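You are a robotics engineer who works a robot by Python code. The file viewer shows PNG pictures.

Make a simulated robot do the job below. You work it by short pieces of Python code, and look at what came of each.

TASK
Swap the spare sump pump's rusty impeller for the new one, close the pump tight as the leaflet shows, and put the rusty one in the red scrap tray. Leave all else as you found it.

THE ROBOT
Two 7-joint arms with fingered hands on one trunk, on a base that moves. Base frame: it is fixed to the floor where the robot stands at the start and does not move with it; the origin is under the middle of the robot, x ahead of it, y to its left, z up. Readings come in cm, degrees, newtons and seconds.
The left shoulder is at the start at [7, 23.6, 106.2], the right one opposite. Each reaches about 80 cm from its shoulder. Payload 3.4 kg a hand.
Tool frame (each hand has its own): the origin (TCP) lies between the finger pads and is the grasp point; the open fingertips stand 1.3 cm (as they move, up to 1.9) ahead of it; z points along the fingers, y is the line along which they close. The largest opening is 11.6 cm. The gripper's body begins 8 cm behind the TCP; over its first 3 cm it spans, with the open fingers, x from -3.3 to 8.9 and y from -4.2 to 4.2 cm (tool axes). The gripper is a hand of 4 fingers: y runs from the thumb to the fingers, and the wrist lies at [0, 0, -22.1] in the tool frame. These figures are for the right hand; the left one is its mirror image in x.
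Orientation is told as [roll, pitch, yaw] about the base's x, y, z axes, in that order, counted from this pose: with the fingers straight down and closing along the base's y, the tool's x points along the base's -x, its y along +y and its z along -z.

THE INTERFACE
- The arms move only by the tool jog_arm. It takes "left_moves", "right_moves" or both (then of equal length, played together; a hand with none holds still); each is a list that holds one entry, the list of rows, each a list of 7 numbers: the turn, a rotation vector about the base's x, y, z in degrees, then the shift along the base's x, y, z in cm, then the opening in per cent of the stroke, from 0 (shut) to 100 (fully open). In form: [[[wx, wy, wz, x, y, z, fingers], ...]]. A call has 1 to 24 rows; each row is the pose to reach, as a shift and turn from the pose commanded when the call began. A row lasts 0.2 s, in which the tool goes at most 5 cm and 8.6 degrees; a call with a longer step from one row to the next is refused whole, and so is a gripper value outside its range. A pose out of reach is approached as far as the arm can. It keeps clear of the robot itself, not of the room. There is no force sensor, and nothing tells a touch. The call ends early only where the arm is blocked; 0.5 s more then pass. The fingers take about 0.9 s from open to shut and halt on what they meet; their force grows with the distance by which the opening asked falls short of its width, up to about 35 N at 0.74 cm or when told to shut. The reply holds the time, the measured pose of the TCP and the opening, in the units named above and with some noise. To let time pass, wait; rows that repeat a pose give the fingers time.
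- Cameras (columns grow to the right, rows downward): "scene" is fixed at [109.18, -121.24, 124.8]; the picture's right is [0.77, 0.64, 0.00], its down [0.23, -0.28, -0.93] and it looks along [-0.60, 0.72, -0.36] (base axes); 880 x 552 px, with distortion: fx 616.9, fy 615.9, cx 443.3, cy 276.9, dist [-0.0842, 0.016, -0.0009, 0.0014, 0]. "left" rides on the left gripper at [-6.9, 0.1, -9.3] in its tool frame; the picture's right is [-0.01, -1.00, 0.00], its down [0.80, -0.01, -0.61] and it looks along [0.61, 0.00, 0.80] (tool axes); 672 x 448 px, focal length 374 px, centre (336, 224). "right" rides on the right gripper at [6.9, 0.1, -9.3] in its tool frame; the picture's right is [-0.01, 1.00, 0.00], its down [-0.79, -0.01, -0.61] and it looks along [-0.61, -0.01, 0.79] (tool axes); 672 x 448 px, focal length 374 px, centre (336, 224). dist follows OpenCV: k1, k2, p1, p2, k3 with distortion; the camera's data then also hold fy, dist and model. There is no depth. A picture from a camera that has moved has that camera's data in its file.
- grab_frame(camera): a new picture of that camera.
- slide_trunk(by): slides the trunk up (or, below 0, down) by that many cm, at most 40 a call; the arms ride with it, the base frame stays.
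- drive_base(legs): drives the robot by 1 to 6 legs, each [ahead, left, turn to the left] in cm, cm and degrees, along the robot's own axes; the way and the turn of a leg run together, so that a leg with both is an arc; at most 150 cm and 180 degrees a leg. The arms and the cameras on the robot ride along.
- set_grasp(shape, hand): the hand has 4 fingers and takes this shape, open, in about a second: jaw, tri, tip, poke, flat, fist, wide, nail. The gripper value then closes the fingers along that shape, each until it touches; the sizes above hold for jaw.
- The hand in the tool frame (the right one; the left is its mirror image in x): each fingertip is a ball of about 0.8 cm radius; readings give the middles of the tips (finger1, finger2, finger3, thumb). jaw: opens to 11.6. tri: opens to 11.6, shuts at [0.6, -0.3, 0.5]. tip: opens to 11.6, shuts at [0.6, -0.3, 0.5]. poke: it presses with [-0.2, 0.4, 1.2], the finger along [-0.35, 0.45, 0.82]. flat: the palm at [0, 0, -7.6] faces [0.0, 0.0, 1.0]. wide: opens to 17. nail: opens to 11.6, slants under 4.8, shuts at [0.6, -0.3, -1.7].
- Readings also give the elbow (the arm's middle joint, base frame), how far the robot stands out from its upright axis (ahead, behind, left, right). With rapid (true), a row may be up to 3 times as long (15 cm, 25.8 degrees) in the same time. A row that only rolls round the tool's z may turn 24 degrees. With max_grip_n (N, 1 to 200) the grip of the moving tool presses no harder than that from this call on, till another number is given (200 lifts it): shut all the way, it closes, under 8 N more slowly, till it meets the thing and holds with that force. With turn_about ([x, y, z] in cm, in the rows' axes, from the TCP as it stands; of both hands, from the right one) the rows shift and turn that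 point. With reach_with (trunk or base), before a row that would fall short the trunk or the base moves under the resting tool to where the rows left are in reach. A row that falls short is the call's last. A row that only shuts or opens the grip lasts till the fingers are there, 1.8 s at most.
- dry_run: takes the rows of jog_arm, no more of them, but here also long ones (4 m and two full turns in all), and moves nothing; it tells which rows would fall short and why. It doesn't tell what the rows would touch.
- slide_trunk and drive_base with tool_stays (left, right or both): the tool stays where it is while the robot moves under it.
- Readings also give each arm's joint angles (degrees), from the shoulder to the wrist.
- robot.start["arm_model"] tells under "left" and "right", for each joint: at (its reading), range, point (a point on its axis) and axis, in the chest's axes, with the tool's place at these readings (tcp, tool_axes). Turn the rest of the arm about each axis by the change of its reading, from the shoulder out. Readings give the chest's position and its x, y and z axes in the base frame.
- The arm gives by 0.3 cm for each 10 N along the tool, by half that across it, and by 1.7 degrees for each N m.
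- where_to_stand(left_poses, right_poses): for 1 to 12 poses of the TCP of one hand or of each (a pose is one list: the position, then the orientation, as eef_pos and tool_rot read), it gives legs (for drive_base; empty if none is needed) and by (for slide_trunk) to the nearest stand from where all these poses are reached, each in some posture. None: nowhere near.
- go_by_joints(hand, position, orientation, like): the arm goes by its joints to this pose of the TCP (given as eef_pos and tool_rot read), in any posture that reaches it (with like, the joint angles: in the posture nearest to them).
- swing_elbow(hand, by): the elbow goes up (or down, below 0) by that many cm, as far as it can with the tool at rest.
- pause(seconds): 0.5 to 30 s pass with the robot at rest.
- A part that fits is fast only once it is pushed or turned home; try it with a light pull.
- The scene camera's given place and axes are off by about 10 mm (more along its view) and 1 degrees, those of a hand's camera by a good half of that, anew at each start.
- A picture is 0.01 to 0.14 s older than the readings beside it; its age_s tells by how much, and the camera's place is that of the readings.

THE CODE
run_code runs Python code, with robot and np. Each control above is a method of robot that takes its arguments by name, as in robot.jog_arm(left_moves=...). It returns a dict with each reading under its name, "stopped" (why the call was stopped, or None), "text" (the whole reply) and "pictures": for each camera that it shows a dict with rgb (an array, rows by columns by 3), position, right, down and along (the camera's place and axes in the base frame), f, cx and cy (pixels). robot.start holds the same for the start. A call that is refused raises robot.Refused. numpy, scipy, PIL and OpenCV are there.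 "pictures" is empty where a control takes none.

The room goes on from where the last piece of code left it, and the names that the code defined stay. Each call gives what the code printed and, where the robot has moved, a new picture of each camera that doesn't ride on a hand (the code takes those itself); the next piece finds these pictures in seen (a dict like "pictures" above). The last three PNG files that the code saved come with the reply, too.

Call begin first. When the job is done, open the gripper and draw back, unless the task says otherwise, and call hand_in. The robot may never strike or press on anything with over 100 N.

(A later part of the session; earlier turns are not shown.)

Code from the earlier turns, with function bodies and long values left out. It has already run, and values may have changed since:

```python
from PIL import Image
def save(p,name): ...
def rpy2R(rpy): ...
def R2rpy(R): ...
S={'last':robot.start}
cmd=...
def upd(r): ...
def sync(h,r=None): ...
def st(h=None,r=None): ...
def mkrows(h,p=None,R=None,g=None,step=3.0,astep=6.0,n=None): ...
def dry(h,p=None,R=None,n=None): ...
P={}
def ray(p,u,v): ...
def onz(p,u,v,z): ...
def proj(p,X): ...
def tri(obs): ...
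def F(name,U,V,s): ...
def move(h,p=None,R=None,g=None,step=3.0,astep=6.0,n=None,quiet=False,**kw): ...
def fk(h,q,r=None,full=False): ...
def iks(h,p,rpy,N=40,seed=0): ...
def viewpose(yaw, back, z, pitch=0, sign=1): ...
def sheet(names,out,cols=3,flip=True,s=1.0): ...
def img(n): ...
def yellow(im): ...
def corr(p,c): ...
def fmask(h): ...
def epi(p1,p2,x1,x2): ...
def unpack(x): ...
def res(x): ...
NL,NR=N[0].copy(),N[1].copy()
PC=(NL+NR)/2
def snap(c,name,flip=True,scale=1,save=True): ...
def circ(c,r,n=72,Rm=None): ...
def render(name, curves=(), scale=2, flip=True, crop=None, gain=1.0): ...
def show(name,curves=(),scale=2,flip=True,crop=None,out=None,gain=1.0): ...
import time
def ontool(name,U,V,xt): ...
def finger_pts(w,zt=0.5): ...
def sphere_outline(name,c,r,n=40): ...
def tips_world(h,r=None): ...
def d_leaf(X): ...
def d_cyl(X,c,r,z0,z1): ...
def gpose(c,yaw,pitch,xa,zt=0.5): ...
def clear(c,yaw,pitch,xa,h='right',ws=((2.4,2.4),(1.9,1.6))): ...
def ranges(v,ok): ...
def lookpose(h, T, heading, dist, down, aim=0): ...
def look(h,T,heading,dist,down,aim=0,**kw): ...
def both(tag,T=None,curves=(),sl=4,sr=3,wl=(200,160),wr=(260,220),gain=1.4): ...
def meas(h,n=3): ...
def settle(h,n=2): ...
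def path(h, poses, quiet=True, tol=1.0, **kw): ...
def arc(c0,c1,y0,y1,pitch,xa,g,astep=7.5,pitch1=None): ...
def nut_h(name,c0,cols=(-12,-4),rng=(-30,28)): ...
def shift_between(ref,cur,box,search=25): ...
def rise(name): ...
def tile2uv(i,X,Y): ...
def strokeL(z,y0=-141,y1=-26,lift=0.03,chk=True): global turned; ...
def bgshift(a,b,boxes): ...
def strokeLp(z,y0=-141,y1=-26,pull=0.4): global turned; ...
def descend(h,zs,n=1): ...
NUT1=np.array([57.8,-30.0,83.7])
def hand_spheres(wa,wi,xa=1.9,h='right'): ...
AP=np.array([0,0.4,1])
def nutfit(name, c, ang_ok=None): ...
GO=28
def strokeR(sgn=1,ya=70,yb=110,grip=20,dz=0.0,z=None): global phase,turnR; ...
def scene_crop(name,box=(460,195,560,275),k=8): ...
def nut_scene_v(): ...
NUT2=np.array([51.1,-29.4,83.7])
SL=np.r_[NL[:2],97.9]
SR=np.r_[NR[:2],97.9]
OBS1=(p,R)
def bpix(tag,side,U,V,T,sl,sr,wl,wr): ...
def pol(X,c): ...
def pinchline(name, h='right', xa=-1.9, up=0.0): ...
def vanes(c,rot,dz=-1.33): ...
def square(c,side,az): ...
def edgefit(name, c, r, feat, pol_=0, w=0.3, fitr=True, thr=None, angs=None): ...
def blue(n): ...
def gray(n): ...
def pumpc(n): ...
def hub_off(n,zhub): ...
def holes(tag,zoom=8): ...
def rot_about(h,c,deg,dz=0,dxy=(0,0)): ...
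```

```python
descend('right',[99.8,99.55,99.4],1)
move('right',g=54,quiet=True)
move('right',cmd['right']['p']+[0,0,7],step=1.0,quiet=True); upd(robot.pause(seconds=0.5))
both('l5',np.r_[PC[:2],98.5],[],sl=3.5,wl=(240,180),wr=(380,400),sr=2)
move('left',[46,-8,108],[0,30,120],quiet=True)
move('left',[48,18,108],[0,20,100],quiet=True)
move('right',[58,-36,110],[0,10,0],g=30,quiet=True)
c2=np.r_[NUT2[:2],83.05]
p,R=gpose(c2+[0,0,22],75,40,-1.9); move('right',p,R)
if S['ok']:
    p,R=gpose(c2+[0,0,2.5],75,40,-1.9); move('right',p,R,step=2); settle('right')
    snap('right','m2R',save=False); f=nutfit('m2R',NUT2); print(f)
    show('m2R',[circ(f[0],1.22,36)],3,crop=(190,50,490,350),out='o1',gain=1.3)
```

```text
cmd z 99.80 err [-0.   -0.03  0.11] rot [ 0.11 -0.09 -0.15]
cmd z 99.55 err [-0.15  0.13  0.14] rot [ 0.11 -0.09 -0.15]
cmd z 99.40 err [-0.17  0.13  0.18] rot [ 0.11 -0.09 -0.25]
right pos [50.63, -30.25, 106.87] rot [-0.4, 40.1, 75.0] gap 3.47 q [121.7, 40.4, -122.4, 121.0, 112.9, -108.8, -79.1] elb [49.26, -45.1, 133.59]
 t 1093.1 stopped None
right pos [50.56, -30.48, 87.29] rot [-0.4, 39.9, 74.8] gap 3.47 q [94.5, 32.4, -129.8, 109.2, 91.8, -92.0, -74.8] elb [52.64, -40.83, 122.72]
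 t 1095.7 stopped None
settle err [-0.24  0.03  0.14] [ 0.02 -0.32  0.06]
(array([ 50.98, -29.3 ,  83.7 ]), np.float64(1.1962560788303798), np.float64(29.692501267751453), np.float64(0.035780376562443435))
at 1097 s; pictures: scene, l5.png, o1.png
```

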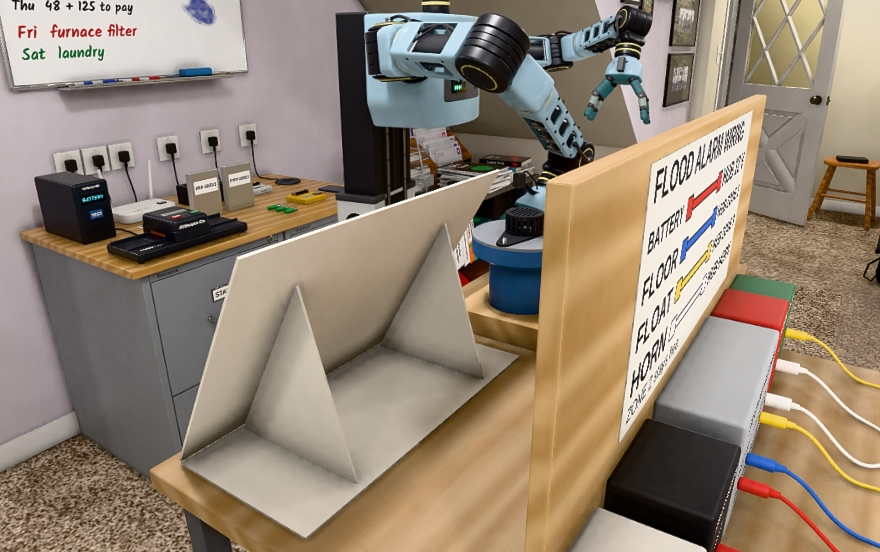

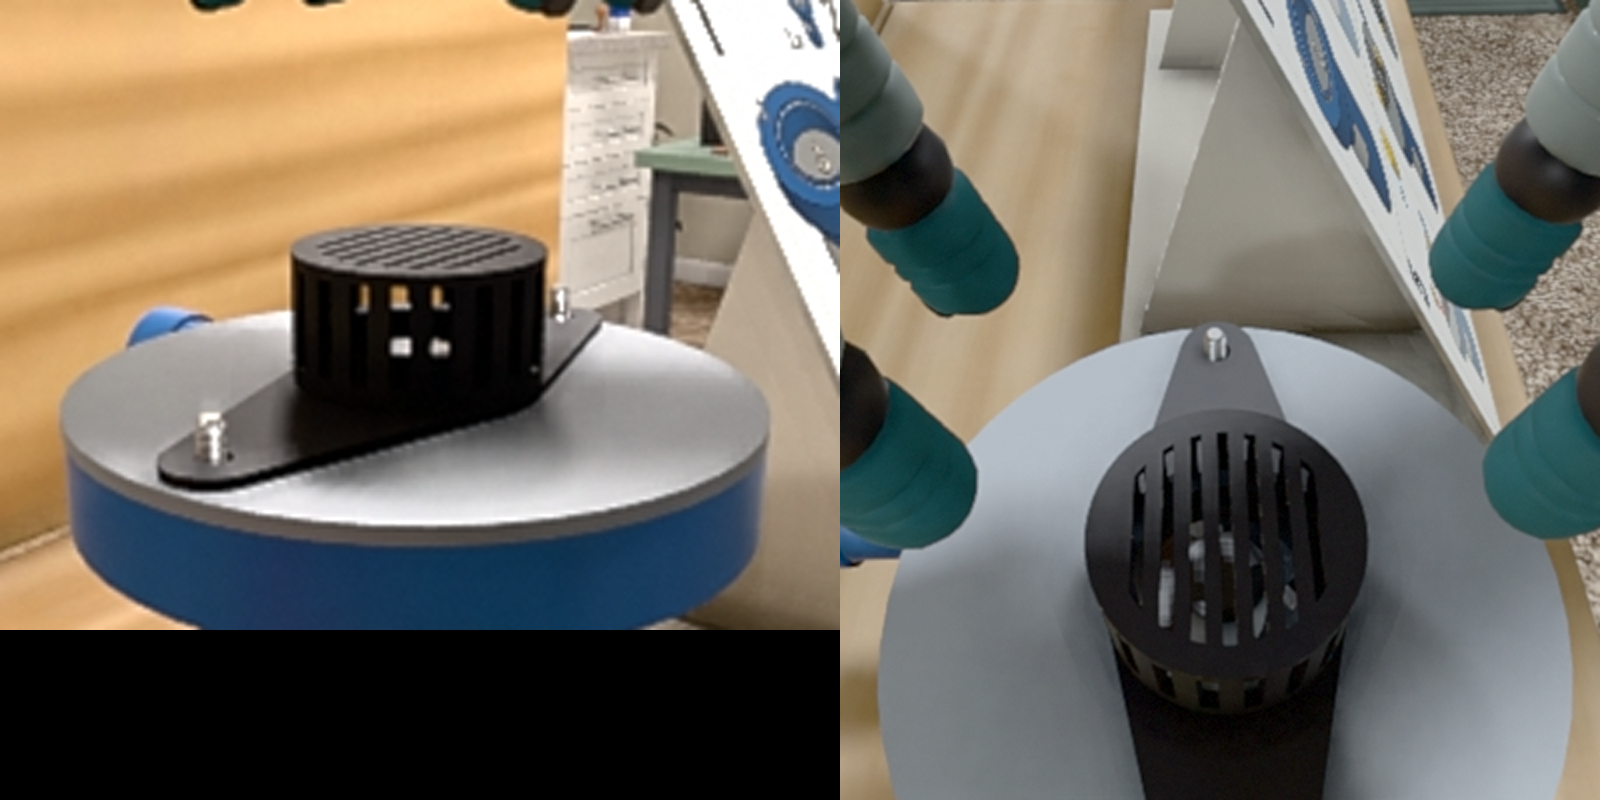

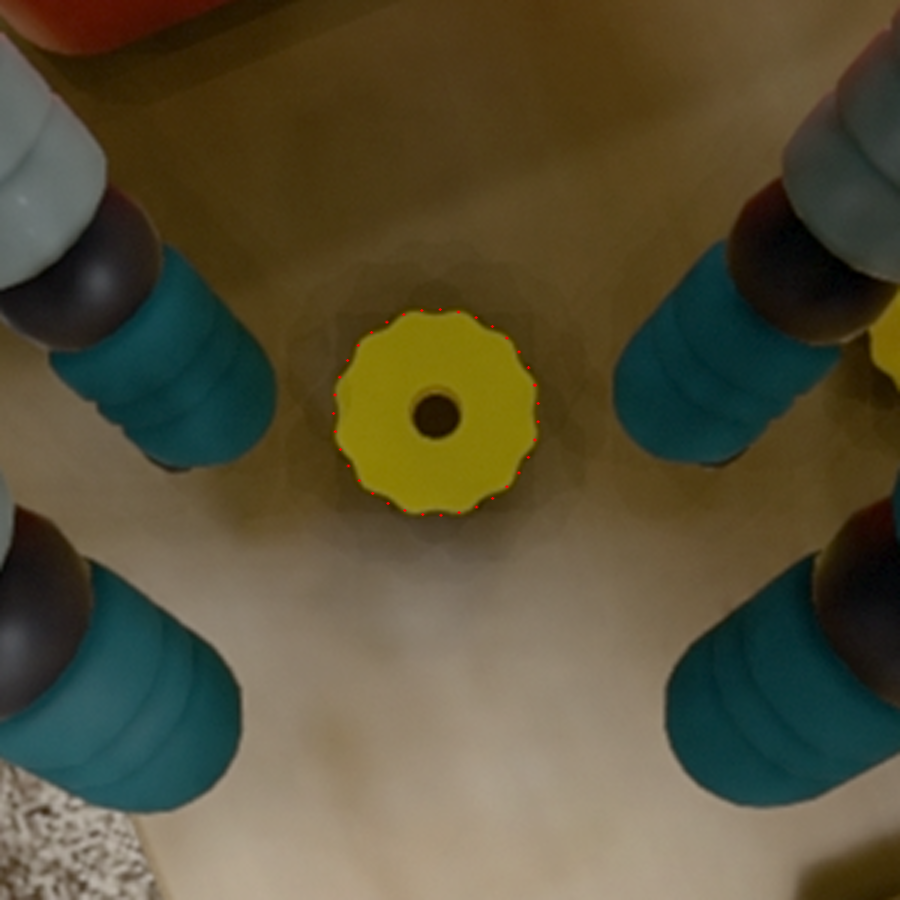

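```python
def nut_off(name,c):
    f=nutfit(name,c); m=pinchline(name)[12]; yv=pinchline(name)[13]-m; yv/=np.linalg.norm(yv)
    m=m+0.06*yv*0.7
    return (f[0]-m),f
c2=np.r_[50.98,-29.3,83.05]
p,R=gpose(c2,74.7,40,-1.9); move('right',p,R,step=0.6,quiet=True); upd(robot.pause(seconds=0.5))
for it in range(2):
    snap('right','m3R',save=False); o,f=nut_off('m3R',np.r_[c2[:2],83.7]); print(o,f[1:])
    if np.linalg.norm(o[:2])<0.06: break
    move('right',cmd['right']['p']+np.r_[o[:2],0],n=2,quiet=True); upd(robot.pause(seconds=0.5))
move('right',g=0,max_grip_n=15,quiet=True); print(S['last']['right_fingertips'])
snap('right','m4R',save=False)
move('right',cmd['right']['p']+[0,0,2],step=0.5,quiet=True); upd(robot.pause(seconds=0.5)); snap('right','m5R',save=False)
Image.fromarray(np.hstack([render(n,[pinchline(n,up=0.6)[12]],3.5,True,(260,100,420,260),1.3) for n in ['m3R','m4R','m5R']])).save('o1.png')
```

```text
[-0.13 -0.14  0.68] (np.float64(1.1932310274106033), np.float64(29.706647003558498), np.float64(0.03632873399730127))
[ 0.03 -0.01  0.75] (np.float64(1.1913830260271818), np.float64(29.641211226881058), np.float64(0.03565946067354947))
[[1.9, 0.73, 0.35], [-1.9, 1.8, 0.47], [-1.82, -1.63, 0.49], [1.97, -0.34, 0.38]]
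at 1105 s; pictures: scene, o1.png
```

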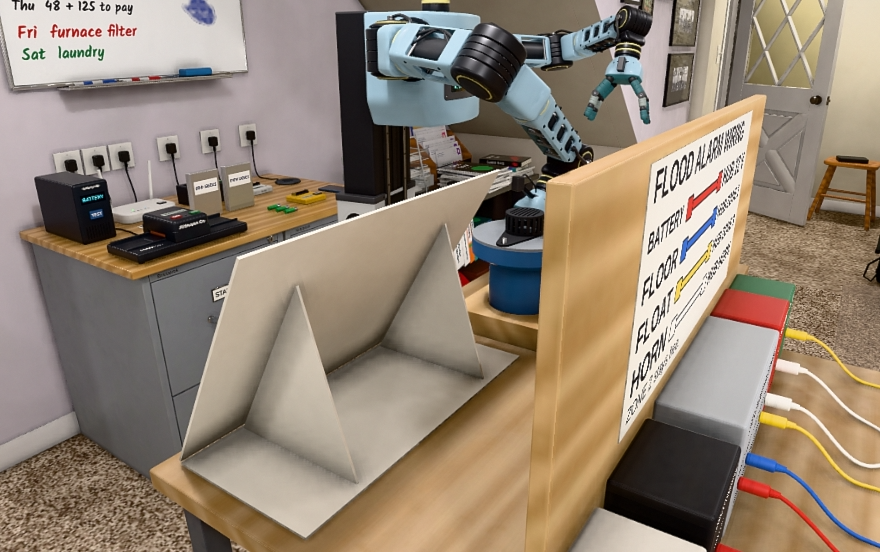

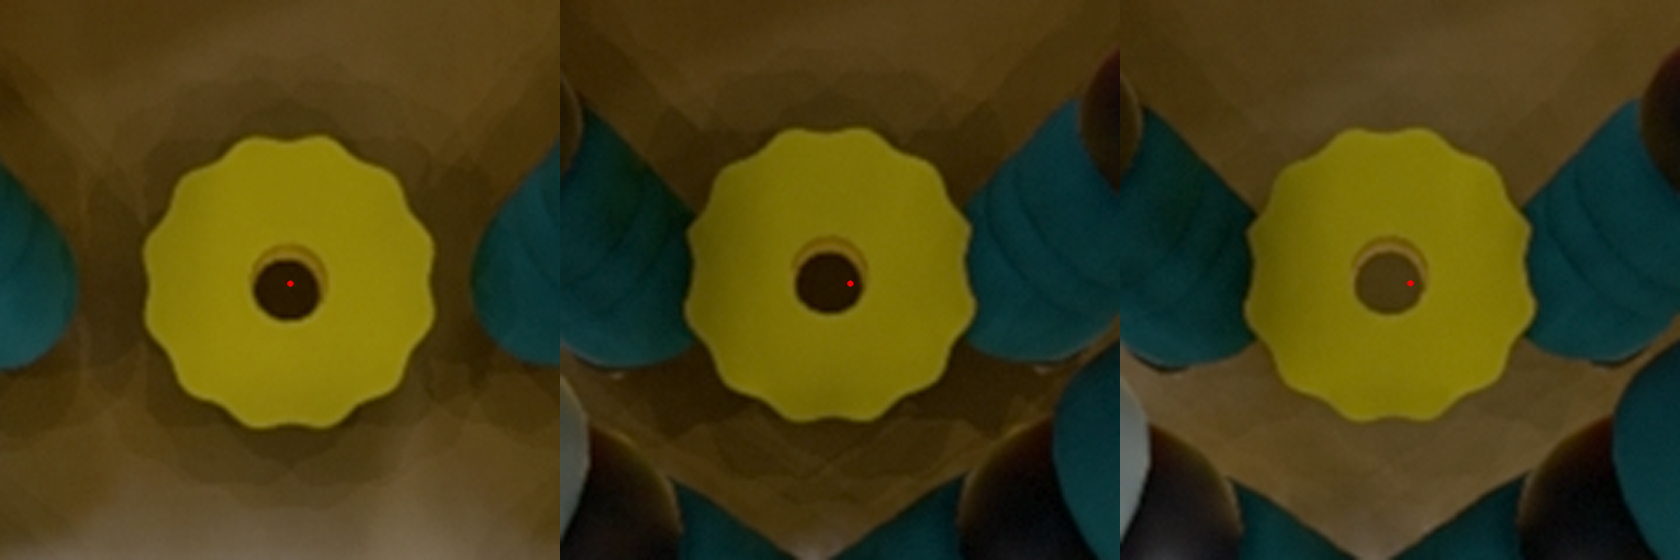

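```python
move('right',cmd['right']['p']+[0,0,20],step=2,quiet=True)
cR=np.array([63.15,-51.55,99.4])
p,R=gpose(cR+np.array([0,0.6,1])*11,92,40,-1.9); move('right',p,R,step=2)
p,R=lookpose('left',np.r_[NR[:2],98],317,36,12); OBS2=(p,R)
move('left',[46,-8,108],[0,30,120],quiet=True); _=dry('left',p,R); move('left',p,R)
p,R=gpose(cR+AP*3,92,40,-1.9); move('right',p,R,step=1.2,quiet=True); settle('right')
p,R=gpose(cR,92,40,-1.9); move('right',p,R,step=0.6); upd(robot.pause(seconds=0.5))
def rview(tag):
    snap('right',tag+'R',save=False);snap('left',tag+'L',save=False)
    cc=(np.array([672,448])-proj(P[tag+'L'],SR)).astype(int)
    a=render(tag+'R',[],4,True,(270,115,410,255),1.3); b=render(tag+'L',[],8,True,(cc[0]-35,cc[1]-45,cc[0]+35,cc[1]+25),1.2); c_=scene_crop(None,(485,213,525,253),14)
    Image.fromarray(np.hstack([a,b,c_])).save(tag+'.png')
rview('m6')
```

```text
right pos [63.41, -46.13, 111.93] rot [0.3, 40.2, 92.1] gap 0.39 q [136.1, 63.5, -132.5, 111.0, 81.9, -115.2, -132.2] elb [42.75, -54.72, 131.48]
 t 1111.1 stopped None
every row is in reach
left fingertips at the last pose, as now bent (base frame): [[40.2, -39.2, 101.4], [42.4, -41.1, 103.9], [51.3, -31.5, 103.9], [49.2, -29.5, 101.4]]
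left pos [45.45, -35.1, 103.07] rot [-0.3, 40.3, 136.8] gap 11.61 q [80.7, -21.3, -91.5, 99.6, -134.9, 75.7, 156.4] elb [40.2, 4.79, 118.67]
 t 1116.4 stopped None
settle err [0.09 0.07 0.  ] [-0.21  0.3  -0.16]
right pos [63.18, -52.75, 101.03] rot [-0.1, 39.9, 91.8] gap 0.39 q [119.0, 77.3, -130.2, 112.2, 63.4, -105.7, -134.8] elb [40.55, -58.06, 125.11]
 t 1122.9 stopped None
at 1123 s; pictures: scene, m6.png
```

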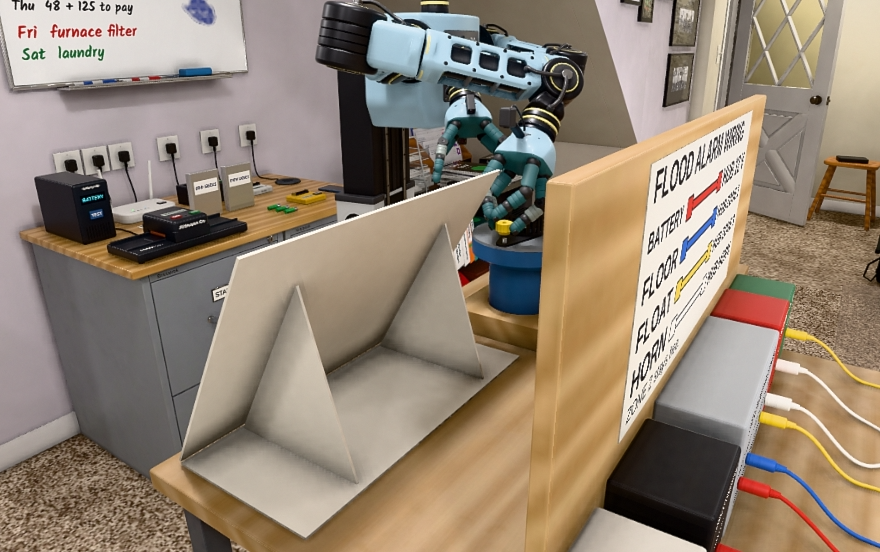

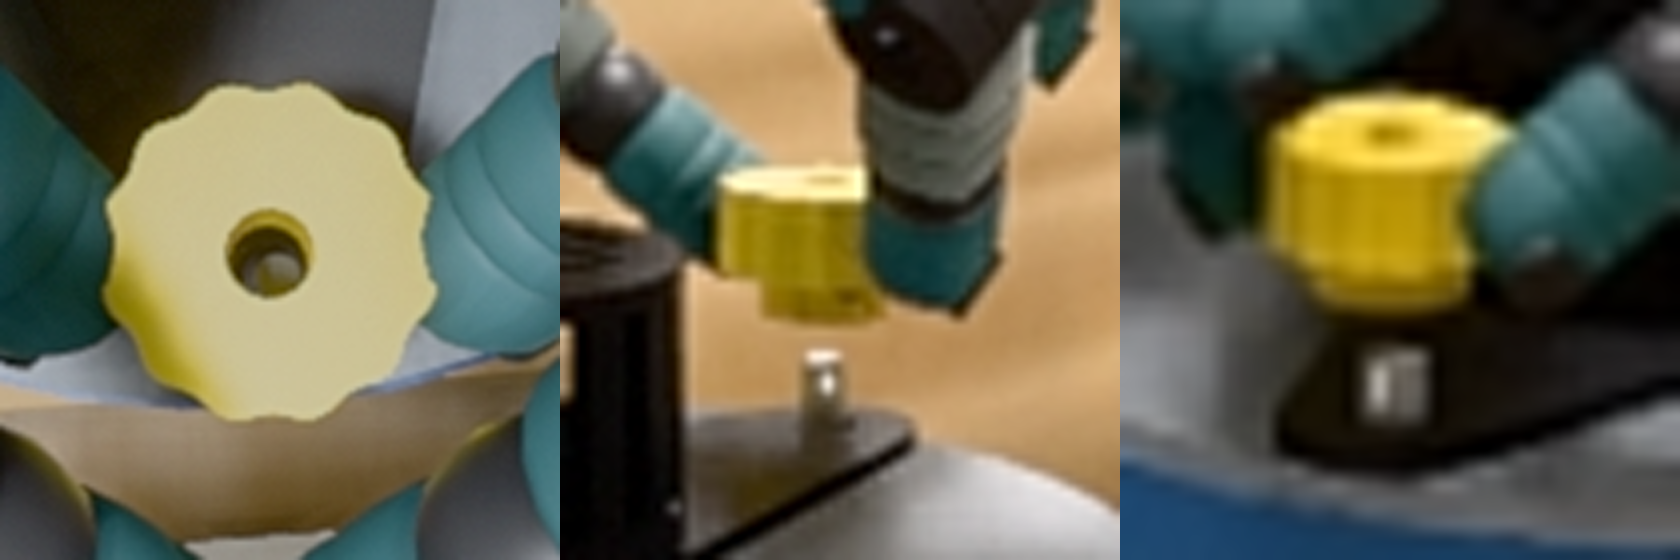

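```python
move('right',cmd['right']['p']+[0.06,-0.04,-0.3],n=2,quiet=True); upd(robot.pause(seconds=0.5)); rview('m7')
z0=cmd['right']['p'][2]
descend('right',[z0-0.25,z0-0.5,z0-0.7,z0-0.85],1); rview('m8')
```

```text
cmd z 100.45 err [0.14 0.   0.04] rot [ 0.1  -0.07 -0.14]
cmd z 100.20 err [ 0.11 -0.07 -0.02] rot [ 0.1  -0.07 -0.14]
cmd z 100.00 err [0.12 0.01 0.04] rot [ 0.2   0.01 -0.1 ]
cmd z 99.85 err [0.1  0.03 0.16] rot [ 0.1  -0.15 -0.17]
at 1129 s; pictures: scene, m7.png, m8.png
```

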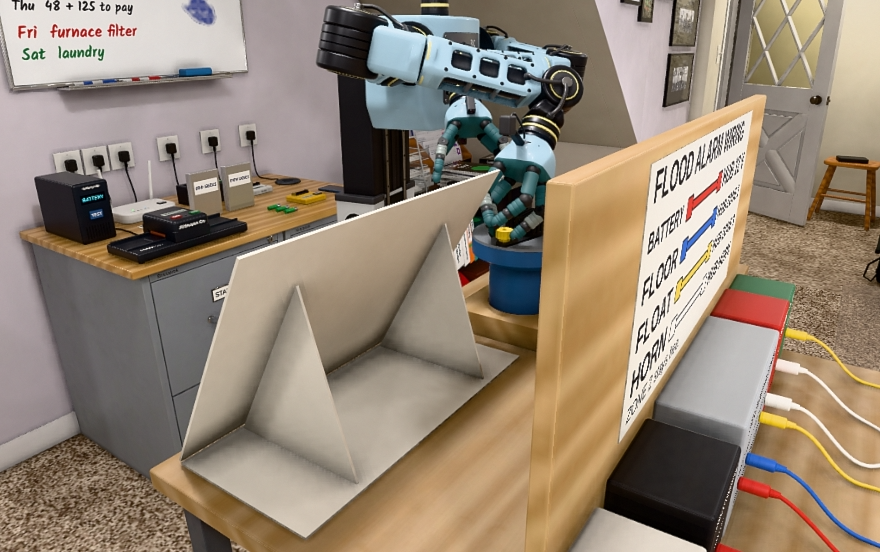

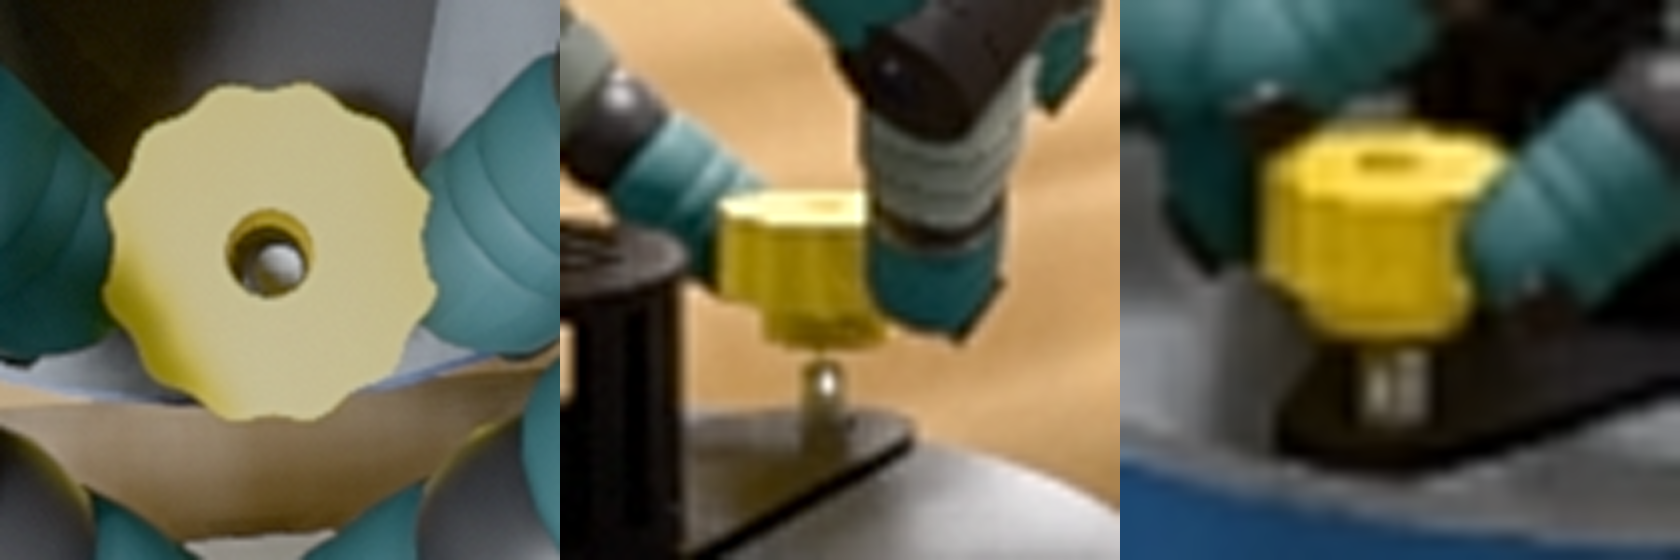

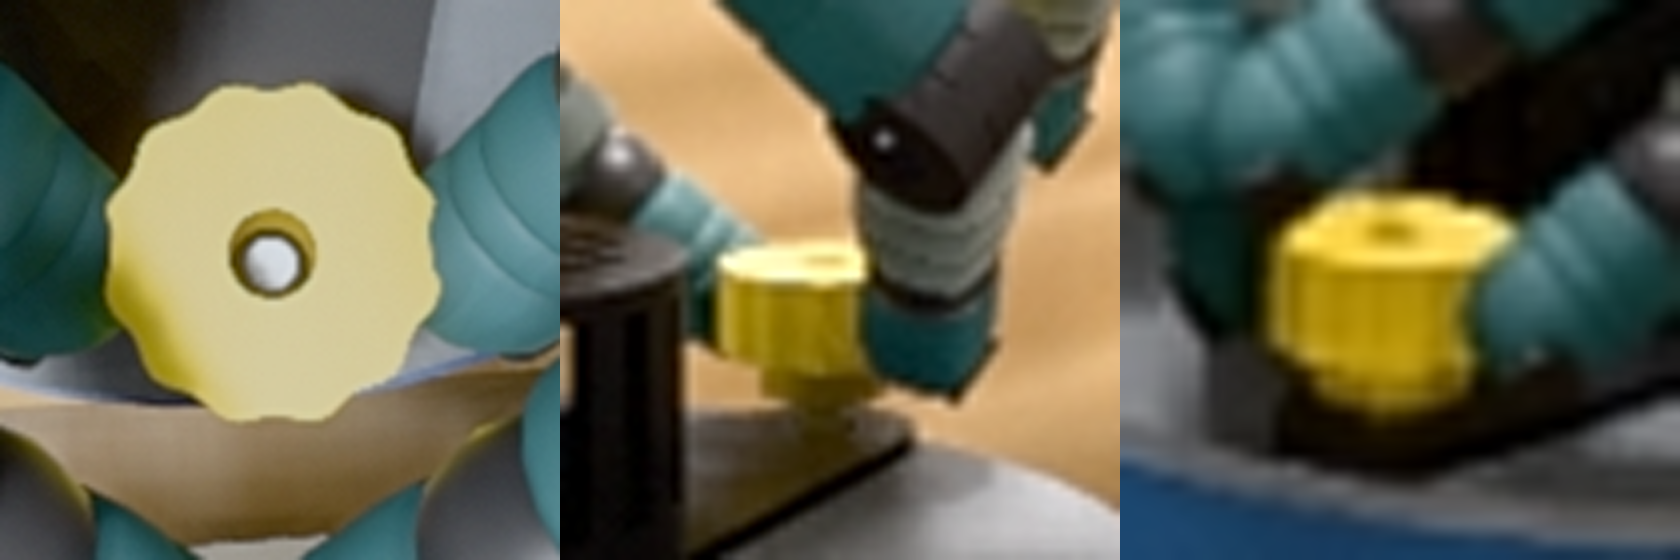

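```python
cc_=cmd['right']['p']+cmd['right']['R']@[-1.9,0,0.5]; print(cc_)
cR=np.r_[cc_[0]-0.0,cc_[1],98.5]
snap('right','q',save=False); f=nutfit('q',np.r_[cR[:2],99.1]); phase=f[2]; print(f, nut_scene_v())
path('right',arc(cc_,cc_,92,70,40,-1.9,0,astep=4))
move('right',g=GO,quiet=True)
snap('right','q',save=False); f=nutfit('q',np.r_[cR[:2],99.1]); d=(f[2]-phase+20+15)%30-15-20; phase=f[2]; turnR=1440+d; print(d,f[0],nut_scene_v())
def tightR(press=0.12,grip=20):
    return strokeR(-1,grip=grip,dz=-press,z=98.1+max(turnR,0)/3600)
for i in range(3):
    o=tightR(); print(round(turnR),o,round(nut_scene_v(),2))
# pull test
move('right',g=0,max_grip_n=20,quiet=True); v0=nut_scene_v()
move('right',cmd['right']['p']+[0,0,0.45],n=2,quiet=True); upd(robot.pause(seconds=0.5)); v1=nut_scene_v(); rview('m9')
move('right',cmd['right']['p']-[0,0,0.45],n=2,quiet=True); move('right',g=GO,quiet=True); print(v0,v1); st('right')
```

```text
[ 63.21 -51.59  98.25]
(array([ 63.22, -51.6 ,  99.1 ]), np.float64(1.21335318695346), np.float64(17.10944319250074), np.float64(0.032881211456036244)) 234.5794160391469
-21.05433881428612 [ 63.21 -51.56  99.1 ] 234.95453936059369
1385 (np.float64(-34.3), [63.2, -51.61], 1.77, -1.79) 234.63
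1352 (np.float64(-32.2), [63.31, -51.58], 1.69, -1.73) 234.72
1322 (np.float64(-30.9), [63.27, -51.61], 1.66, -1.72) 234.83
234.11511274284908 234.07502638611254
right pos [62.78, -52.68, 99.83] rot [-0.1, 39.8, 70.2] gap 3.39 q [104.0, 71.1, -117.2, 98.3, 72.8, -110.5, -120.2] elb [43.34, -56.13, 124.78]
 t 1163.4 stopped None
at 1163 s; pictures: scene, m9.png
```

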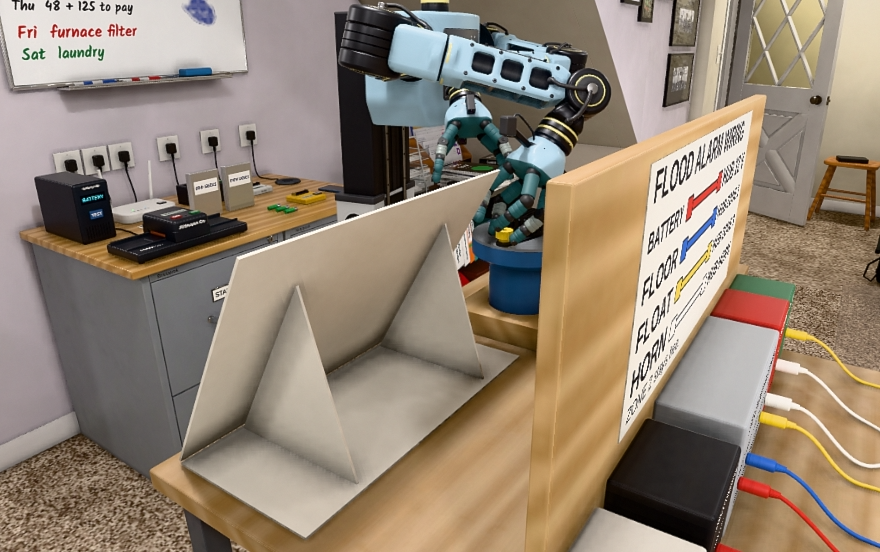

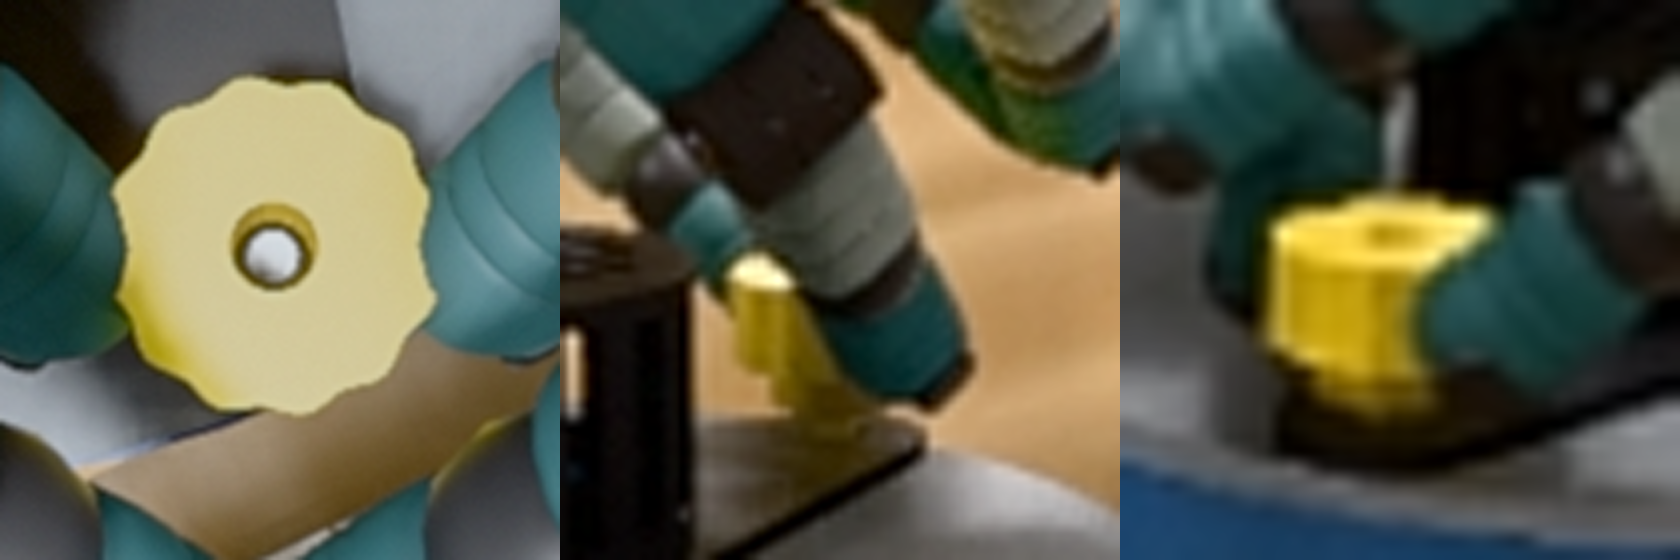

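```python
t0=time.time()
while turnR>700 and time.time()-t0<400:
    o=tightR(press=0.05)
    print(round(turnR),o,round(nut_scene_v(),2))
    if not S['ok']: break
st('right')
```

```text
1291 (np.float64(-30.1), [63.29, -51.57], 1.72, -1.76) 234.95
1246 (np.float64(-45.6), [63.26, -51.56], 1.7, -1.69) 235.01
1208 (np.float64(-38.0), [63.34, -51.53], 1.69, -1.61) 234.89
1174 (np.float64(-34.1), [63.21, -51.62], 1.79, -1.7) 234.95
1142 (np.float64(-31.3), [63.21, -51.56], 1.66, -1.68) 235.03
1111 (np.float64(-31.6), [63.27, -51.64], 1.69, -1.71) 235.0
1066 (np.float64(-45.2), [63.24, -51.55], 1.81, -1.75) 235.15
1028 (np.float64(-37.6), [63.31, -51.6], 1.76, -1.66) 235.31
994 (np.float64(-33.6), [63.24, -51.58], 1.65, -1.78) 235.45
963 (np.float64(-31.7), [63.19, -51.56], 1.76, -1.75) 235.46
931 (np.float64(-31.3), [63.16, -51.56], 1.64, -1.71) 235.4
886 (np.float64(-45.6), [63.27, -51.63], 1.68, -1.8) 235.56
847 (np.float64(-38.2), [63.21, -51.57], 1.7, -1.68) 235.56
814 (np.float64(-33.0), [63.25, -51.5], 1.75, -1.71) 235.59
783 (np.float64(-31.6), [63.32, -51.53], 1.72, -1.7) 235.67
751 (np.float64(-31.4), [63.32, -51.7], 1.67, -1.68) 235.8
705 (np.float64(-46.1), [63.29, -51.51], 1.7, -1.69) 235.78
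668 (np.float64(-37.4), [63.24, -51.47], 1.66, -1.76) 235.7
right pos [62.83, -52.64, 99.85] rot [0.1, 39.9, 70.0] gap 3.2 q [72.7, 72.1, -83.0, 97.5, 62.9, -115.7, -122.6] elb [42.78, -56.25, 122.01]
 t 1305.1 stopped None
at 1305 s; pictures: scene
```

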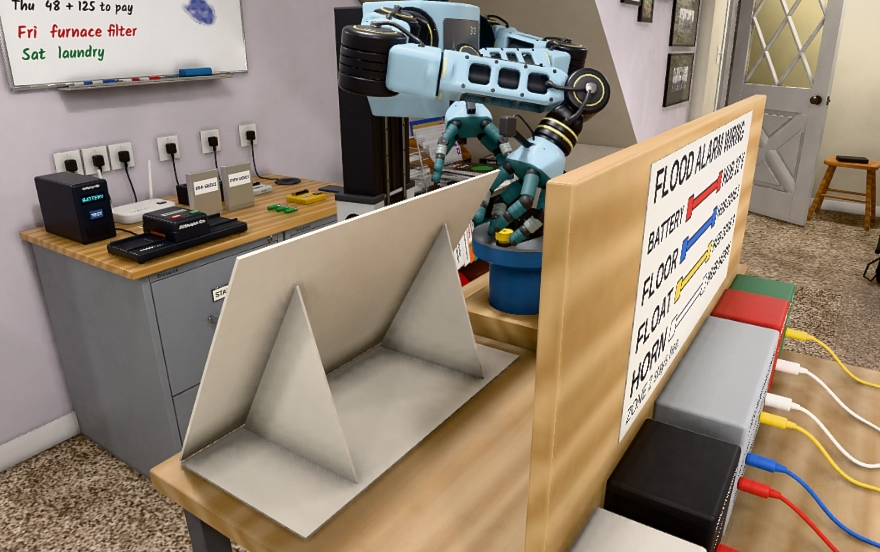

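```python
move('left',[46,-8,108],[0,30,120],quiet=True)
c=np.r_[cR[:2],98.3]; path('right',arc(c,c,70,88,40,-1.9,GO,astep=8))
r=upd(robot.swing_elbow(hand='right',by=6)); st('right'); print(r['chest position'])
t0=time.time()
while turnR>170 and time.time()-t0<400:
    o=tightR(press=0.05)
    print(round(turnR),o,round(nut_scene_v(),2),S['last']['right_joint angles'][5])
    if not S['ok']: break
st('right')
```

```text
right pos [63.33, -52.83, 100.05] rot [-0.2, 39.9, 88.0] gap 3.15 q [72.3, 77.6, -85.0, 108.3, 55.3, -109.1, -134.0] elb [40.46, -58.03, 122.93]
 t 1310.0 stopped None
[13.32, -14.08, 125.38]
634 (np.float64(-33.8), [63.27, -51.57], 1.7, -1.77) 235.9 -115.5
602 (np.float64(-32.4), [63.21, -51.69], 1.71, -1.7) 236.02 -114.8
563 (np.float64(-39.1), [63.29, -51.71], 1.7, -1.68) 235.96 -115.7
522 (np.float64(-41.2), [63.21, -51.56], 1.69, -1.73) 236.07 -115.0
486 (np.float64(-35.4), [63.18, -51.59], 1.57, -1.83) 236.38 -115.7
453 (np.float64(-32.9), [63.21, -51.59], 1.69, -1.71) 236.19 -115.2
422 (np.float64(-31.3), [63.21, -51.62], 1.77, -1.73) 236.26 -114.8
384 (np.float64(-37.8), [63.16, -51.56], 1.73, -1.77) 236.27 -115.5
342 (np.float64(-41.7), [63.24, -51.54], 1.65, -1.72) 236.45 -114.9
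306 (np.float64(-36.2), [63.12, -51.56], 1.74, -1.78) 236.41 -114.6
273 (np.float64(-32.9), [63.16, -51.56], 1.69, -1.73) 236.64 -115.2
241 (np.float64(-32.0), [63.23, -51.58], 1.74, -1.69) 236.65 -115.0
196 (np.float64(-44.9), [63.16, -51.59], 1.66, -1.77) 236.75 -114.5
158 (np.float64(-38.1), [63.24, -51.54], 1.71, -1.69) 236.68 -115.2
right pos [62.78, -52.72, 99.73] rot [0.1, 39.9, 70.3] gap 3.41 q [66.6, 71.4, -77.9, 96.6, 60.7, -115.2, -123.2] elb [42.48, -56.43, 122.1]
 t 1432.0 stopped None
at 1432 s; pictures: scene
```

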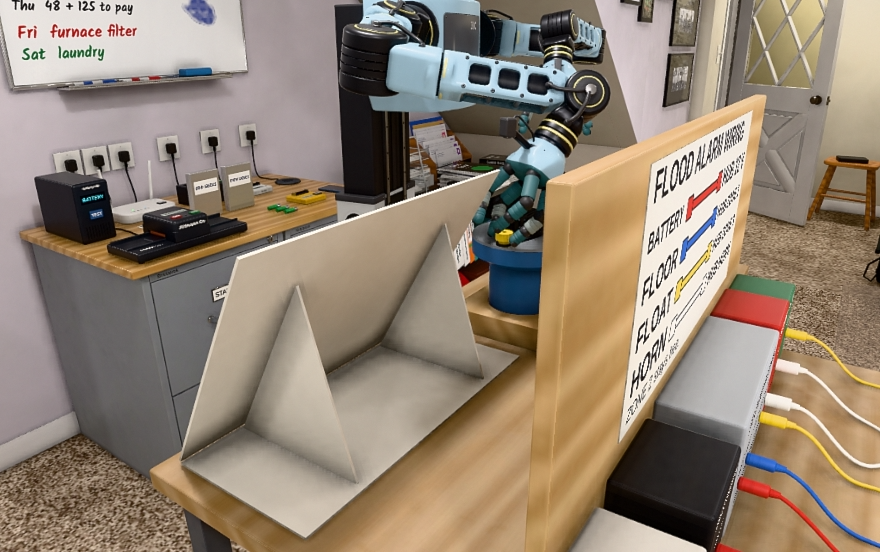

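```python
c=np.r_[cR[:2],98.2]; path('right',arc(c,c,70,88,40,-1.9,GO,astep=8))
print([np.round(clear(c+np.array([0,0.7,1])*s_,88,40-1.2*s_,-1.9,ws=((2.4,2.4),))[:2],1).tolist() for s_ in (0,1,2,3,4,6,8,10)])
path('right',[gpose(c+np.array([0,0.7,1])*s_,88,40-1.2*s_,-1.9)+(GO,) for s_ in np.arange(0.8,10.1,0.8)],quiet=False)
move('left',[48,18,108],[0,20,100],quiet=True)
c1=np.r_[NUT1[:2],83.05]
p,R=gpose(c1+[0,2,22],75,30,-1.9); move('right',p,R,g=30)
if S['ok']:
    p,R=gpose(c1+[0,0,2.5],75,37,-1.9); move('right',p,R,step=2); settle('right')
    snap('right','m10R',save=False); f=nutfit('m10R',NUT1); print(f)
    show('m10R',[circ(f[0],1.22,36)],3,crop=(190,50,490,350),out='o1',gain=1.3)
```

```text
[[1.6, 0.8], [1.6, 1.5], [1.5, 2.1], [1.4, 2.8], [1.5, 3.5], [3.2, 4.4], [5.2, 5.5], [7.2, 7.0]]
right pos [63.27, -46.35, 109.31] rot [-0.1, 28.3, 88.1] gap 3.42 q [90.5, 75.6, -85.6, 111.2, 72.9, -116.3, -132.5] elb [41.85, -57.3, 126.57]
 t 1435.9 stopped None
right pos [57.4, -29.39, 106.52] rot [-0.3, 29.9, 74.9] gap 3.53 q [109.2, 45.9, -112.6, 110.6, 99.8, -107.4, -88.9] elb [49.61, -47.1, 131.63]
 t 1441.2 stopped None
right pos [57.62, -31.25, 87.15] rot [-0.2, 36.9, 75.1] gap 3.53 q [87.8, 33.4, -125.7, 93.4, 86.2, -90.3, -88.3] elb [52.46, -41.35, 123.3]
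 t 1443.7 stopped None
settle err [ 0.14 -0.06  0.05] [ 0.06 -0.18  0.22]
(array([ 57.89, -30.  ,  83.7 ]), np.float64(1.2118875141163923), np.float64(12.639707432723116), np.float64(0.03522464444135666))
at 1445 s; pictures: scene, o1.png
```

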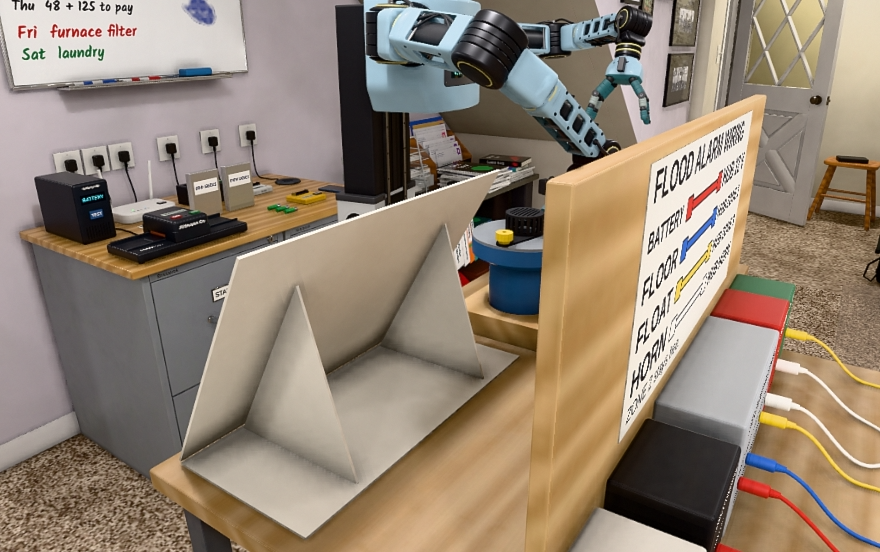

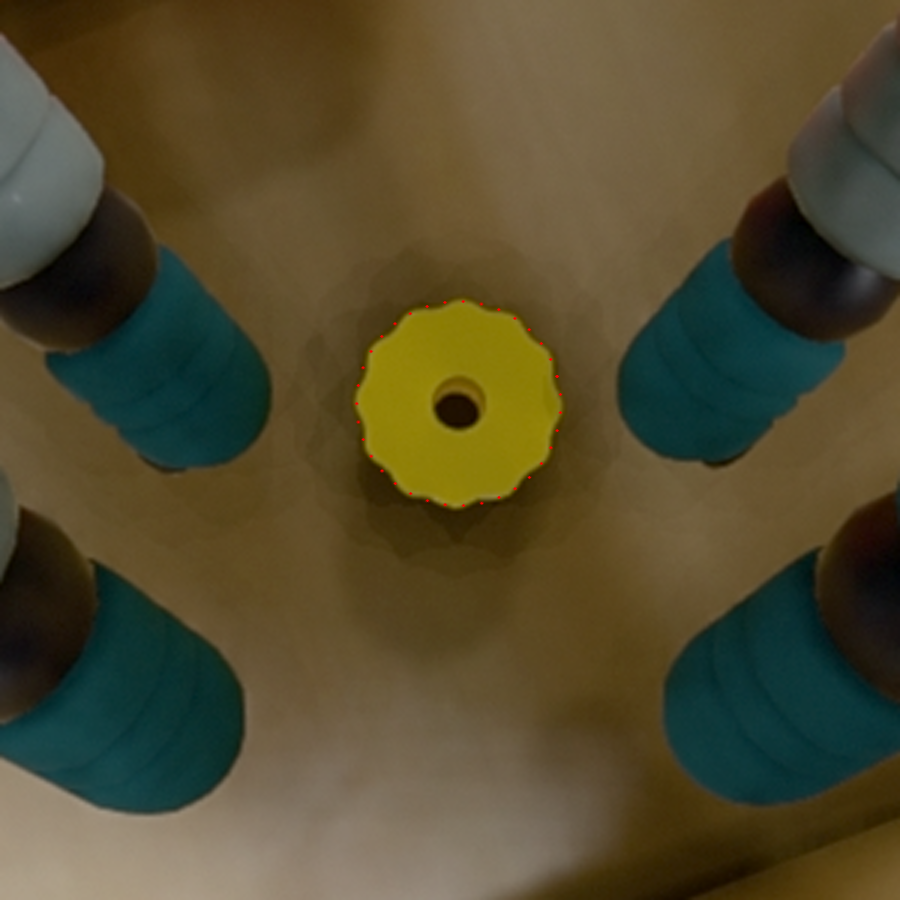

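```python
c1=np.r_[57.89,-30.0,83.05]
p,R=gpose(c1+[0,0,2.5],87.6,39,-1.9); move('right',p,R,quiet=True)
p,R=gpose(c1,87.6,39,-1.9); move('right',p,R,step=0.6,quiet=True); upd(robot.pause(seconds=0.5))
for it in range(3):
    snap('right','m3R',save=False); o,f=nut_off('m3R',np.r_[c1[:2],83.7]); o=o+np.array([0.1,0,0]); print(o,f[1:])
    if np.linalg.norm(o[:2])<0.07: break
    move('right',cmd['right']['p']+np.r_[o[:2],0],n=2,quiet=True); upd(robot.pause(seconds=0.5))
move('right',g=0,max_grip_n=15,quiet=True); print(S['last']['right_fingertips'])
snap('right','m4R',save=False)
move('right',cmd['right']['p']+[0,0,2],step=0.5,quiet=True); upd(robot.pause(seconds=0.5)); snap('right','m5R',save=False)
Image.fromarray(np.hstack([render(n,[pinchline(n,up=0.6)[12]],3.5,True,(260,100,420,260),1.3) for n in ['m3R','m4R','m5R']])).save('o1.png')
cL=np.array([61.72,-38.12,99.4])
print([np.round(clear(np.r_[cL[:2],98.4],y,39,-1.9,ws=((2.4,2.4),(1.75,.45))),1).tolist() for y in (-115,-105,-84,-65,-55)])
```

```text
[ 0.26 -0.03  0.56] (np.float64(1.2019744008391116), np.float64(12.565381058415094), np.float64(0.03600974836890123))
[-0.05 -0.    0.54] (np.float64(1.2008908218314849), np.float64(12.43715963431376), np.float64(0.03659456402589475))
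[[1.9, 0.52, 0.48], [-1.91, 1.66, 0.34], [-1.86, -1.92, 0.47], [1.91, -0.43, 0.43]]
[[0.3, 8.2, 0.5], [0.8, 6.9, 0.5], [2.3, 5.5, 0.5], [1.0, 6.1, 0.5], [0.4, 7.1, 0.5]]
at 1453 s; pictures: scene, o1.png
```

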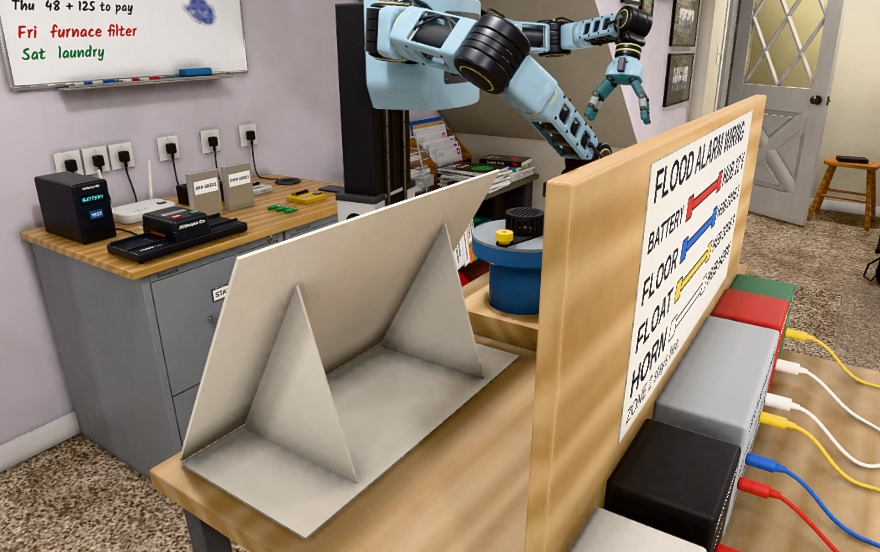

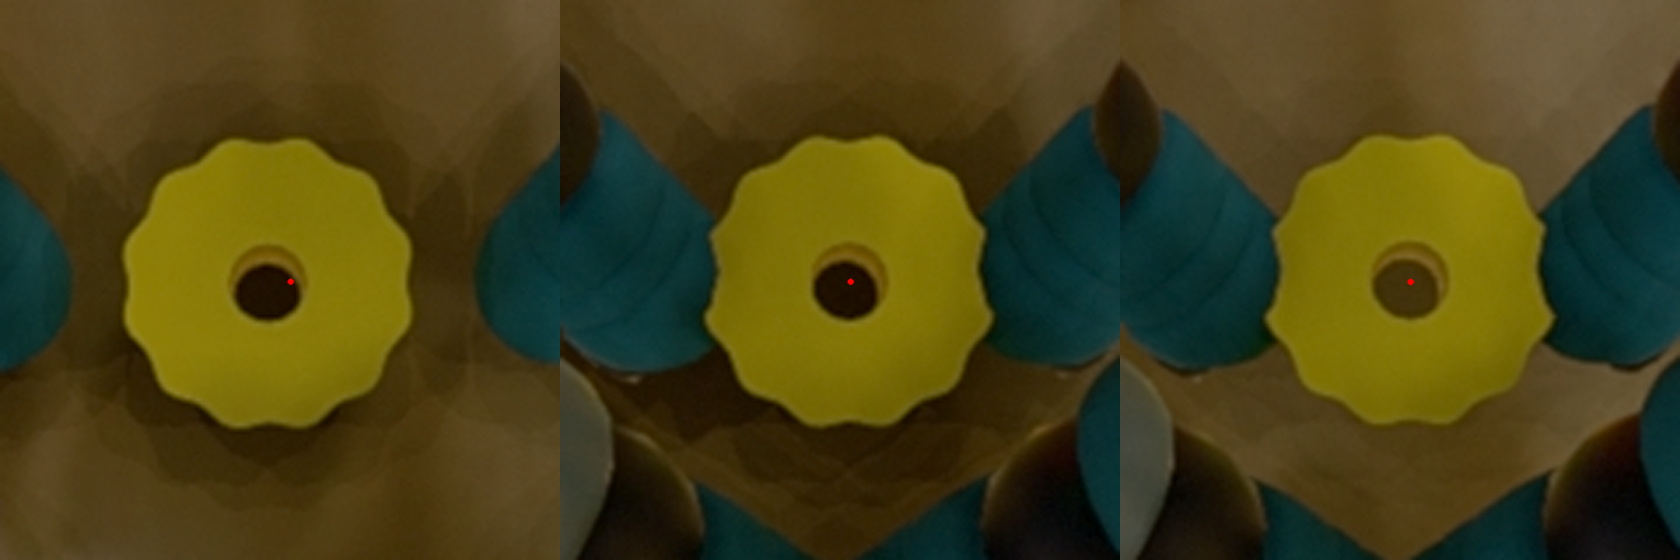

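```python
move('right',cmd['right']['p']+[0,2,20],step=2,quiet=True)
cc_=cmd['right']['p']+cmd['right']['R']@[-1.9,0,0.5]
path('right',arc(cc_,np.array([61.7,-33,106]),87.6,-80,39,-1.9,0,astep=5),quiet=False)
if S['ok']:
    p,R=lookpose('left',np.r_[NL[:2],98],295,28,10); OBS3=(p,R); _=dry('left',p,R)
    move('left',[50,-4,106],[0,35,110],quiet=True); move('left',p,R)
    p,R=gpose(cL+[0,0,3],-80,39,-1.9); move('right',p,R,step=1.2,quiet=True); settle('right')
    p,R=gpose(cL,-80,39,-1.9); move('right',p,R,step=0.6); upd(robot.pause(seconds=0.5))
def lview(tag):
    snap('right',tag+'R',save=False);snap('left',tag+'L',save=False)
    cc=(np.array([672,448])-proj(P[tag+'L'],SL)).astype(int)
    a=render(tag+'R',[],4,True,(270,115,410,255),1.3); b=render(tag+'L',[],7,True,(cc[0]-50,cc[1]-50,cc[0]+50,cc[1]+30),1.2)
    Image.fromarray(np.hstack([a,b])).save(tag+'.png')
lview('m11')
```

```text
right pos [61.41, -31.79, 107.59] rot [0.0, 38.9, -80.1] gap 0.45 q [117.6, 87.4, -120.0, 106.7, 127.2, -72.8, 17.6] elb [36.78, -59.99, 126.44]
 t 1464.6 stopped None
every row is in reach
left fingertips at the last pose, as now bent (base frame): [[48.5, -25.2, 99.2], [49.7, -27.7, 101.7], [61.7, -22.1, 101.8], [60.5, -19.6, 99.2]]
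left pos [55.1, -23.46, 100.7] rot [0.1, 42.1, 115.2] gap 11.61 q [70.3, 9.5, -87.8, 100.9, -118.5, 51.0, 103.6] elb [38.11, 19.04, 116.72]
 t 1468.9 stopped None
settle err [-0.13  0.    0.02] [-0.1  -0.02 -0.1 ]
right pos [61.67, -37.02, 101.1] rot [0.0, 38.9, -80.1] gap 0.45 q [109.8, 89.9, -123.1, 100.2, 127.6, -69.9, 3.8] elb [35.73, -60.69, 125.39]
 t 1474.6 stopped None
at 1475 s; pictures: scene, m11.png
```

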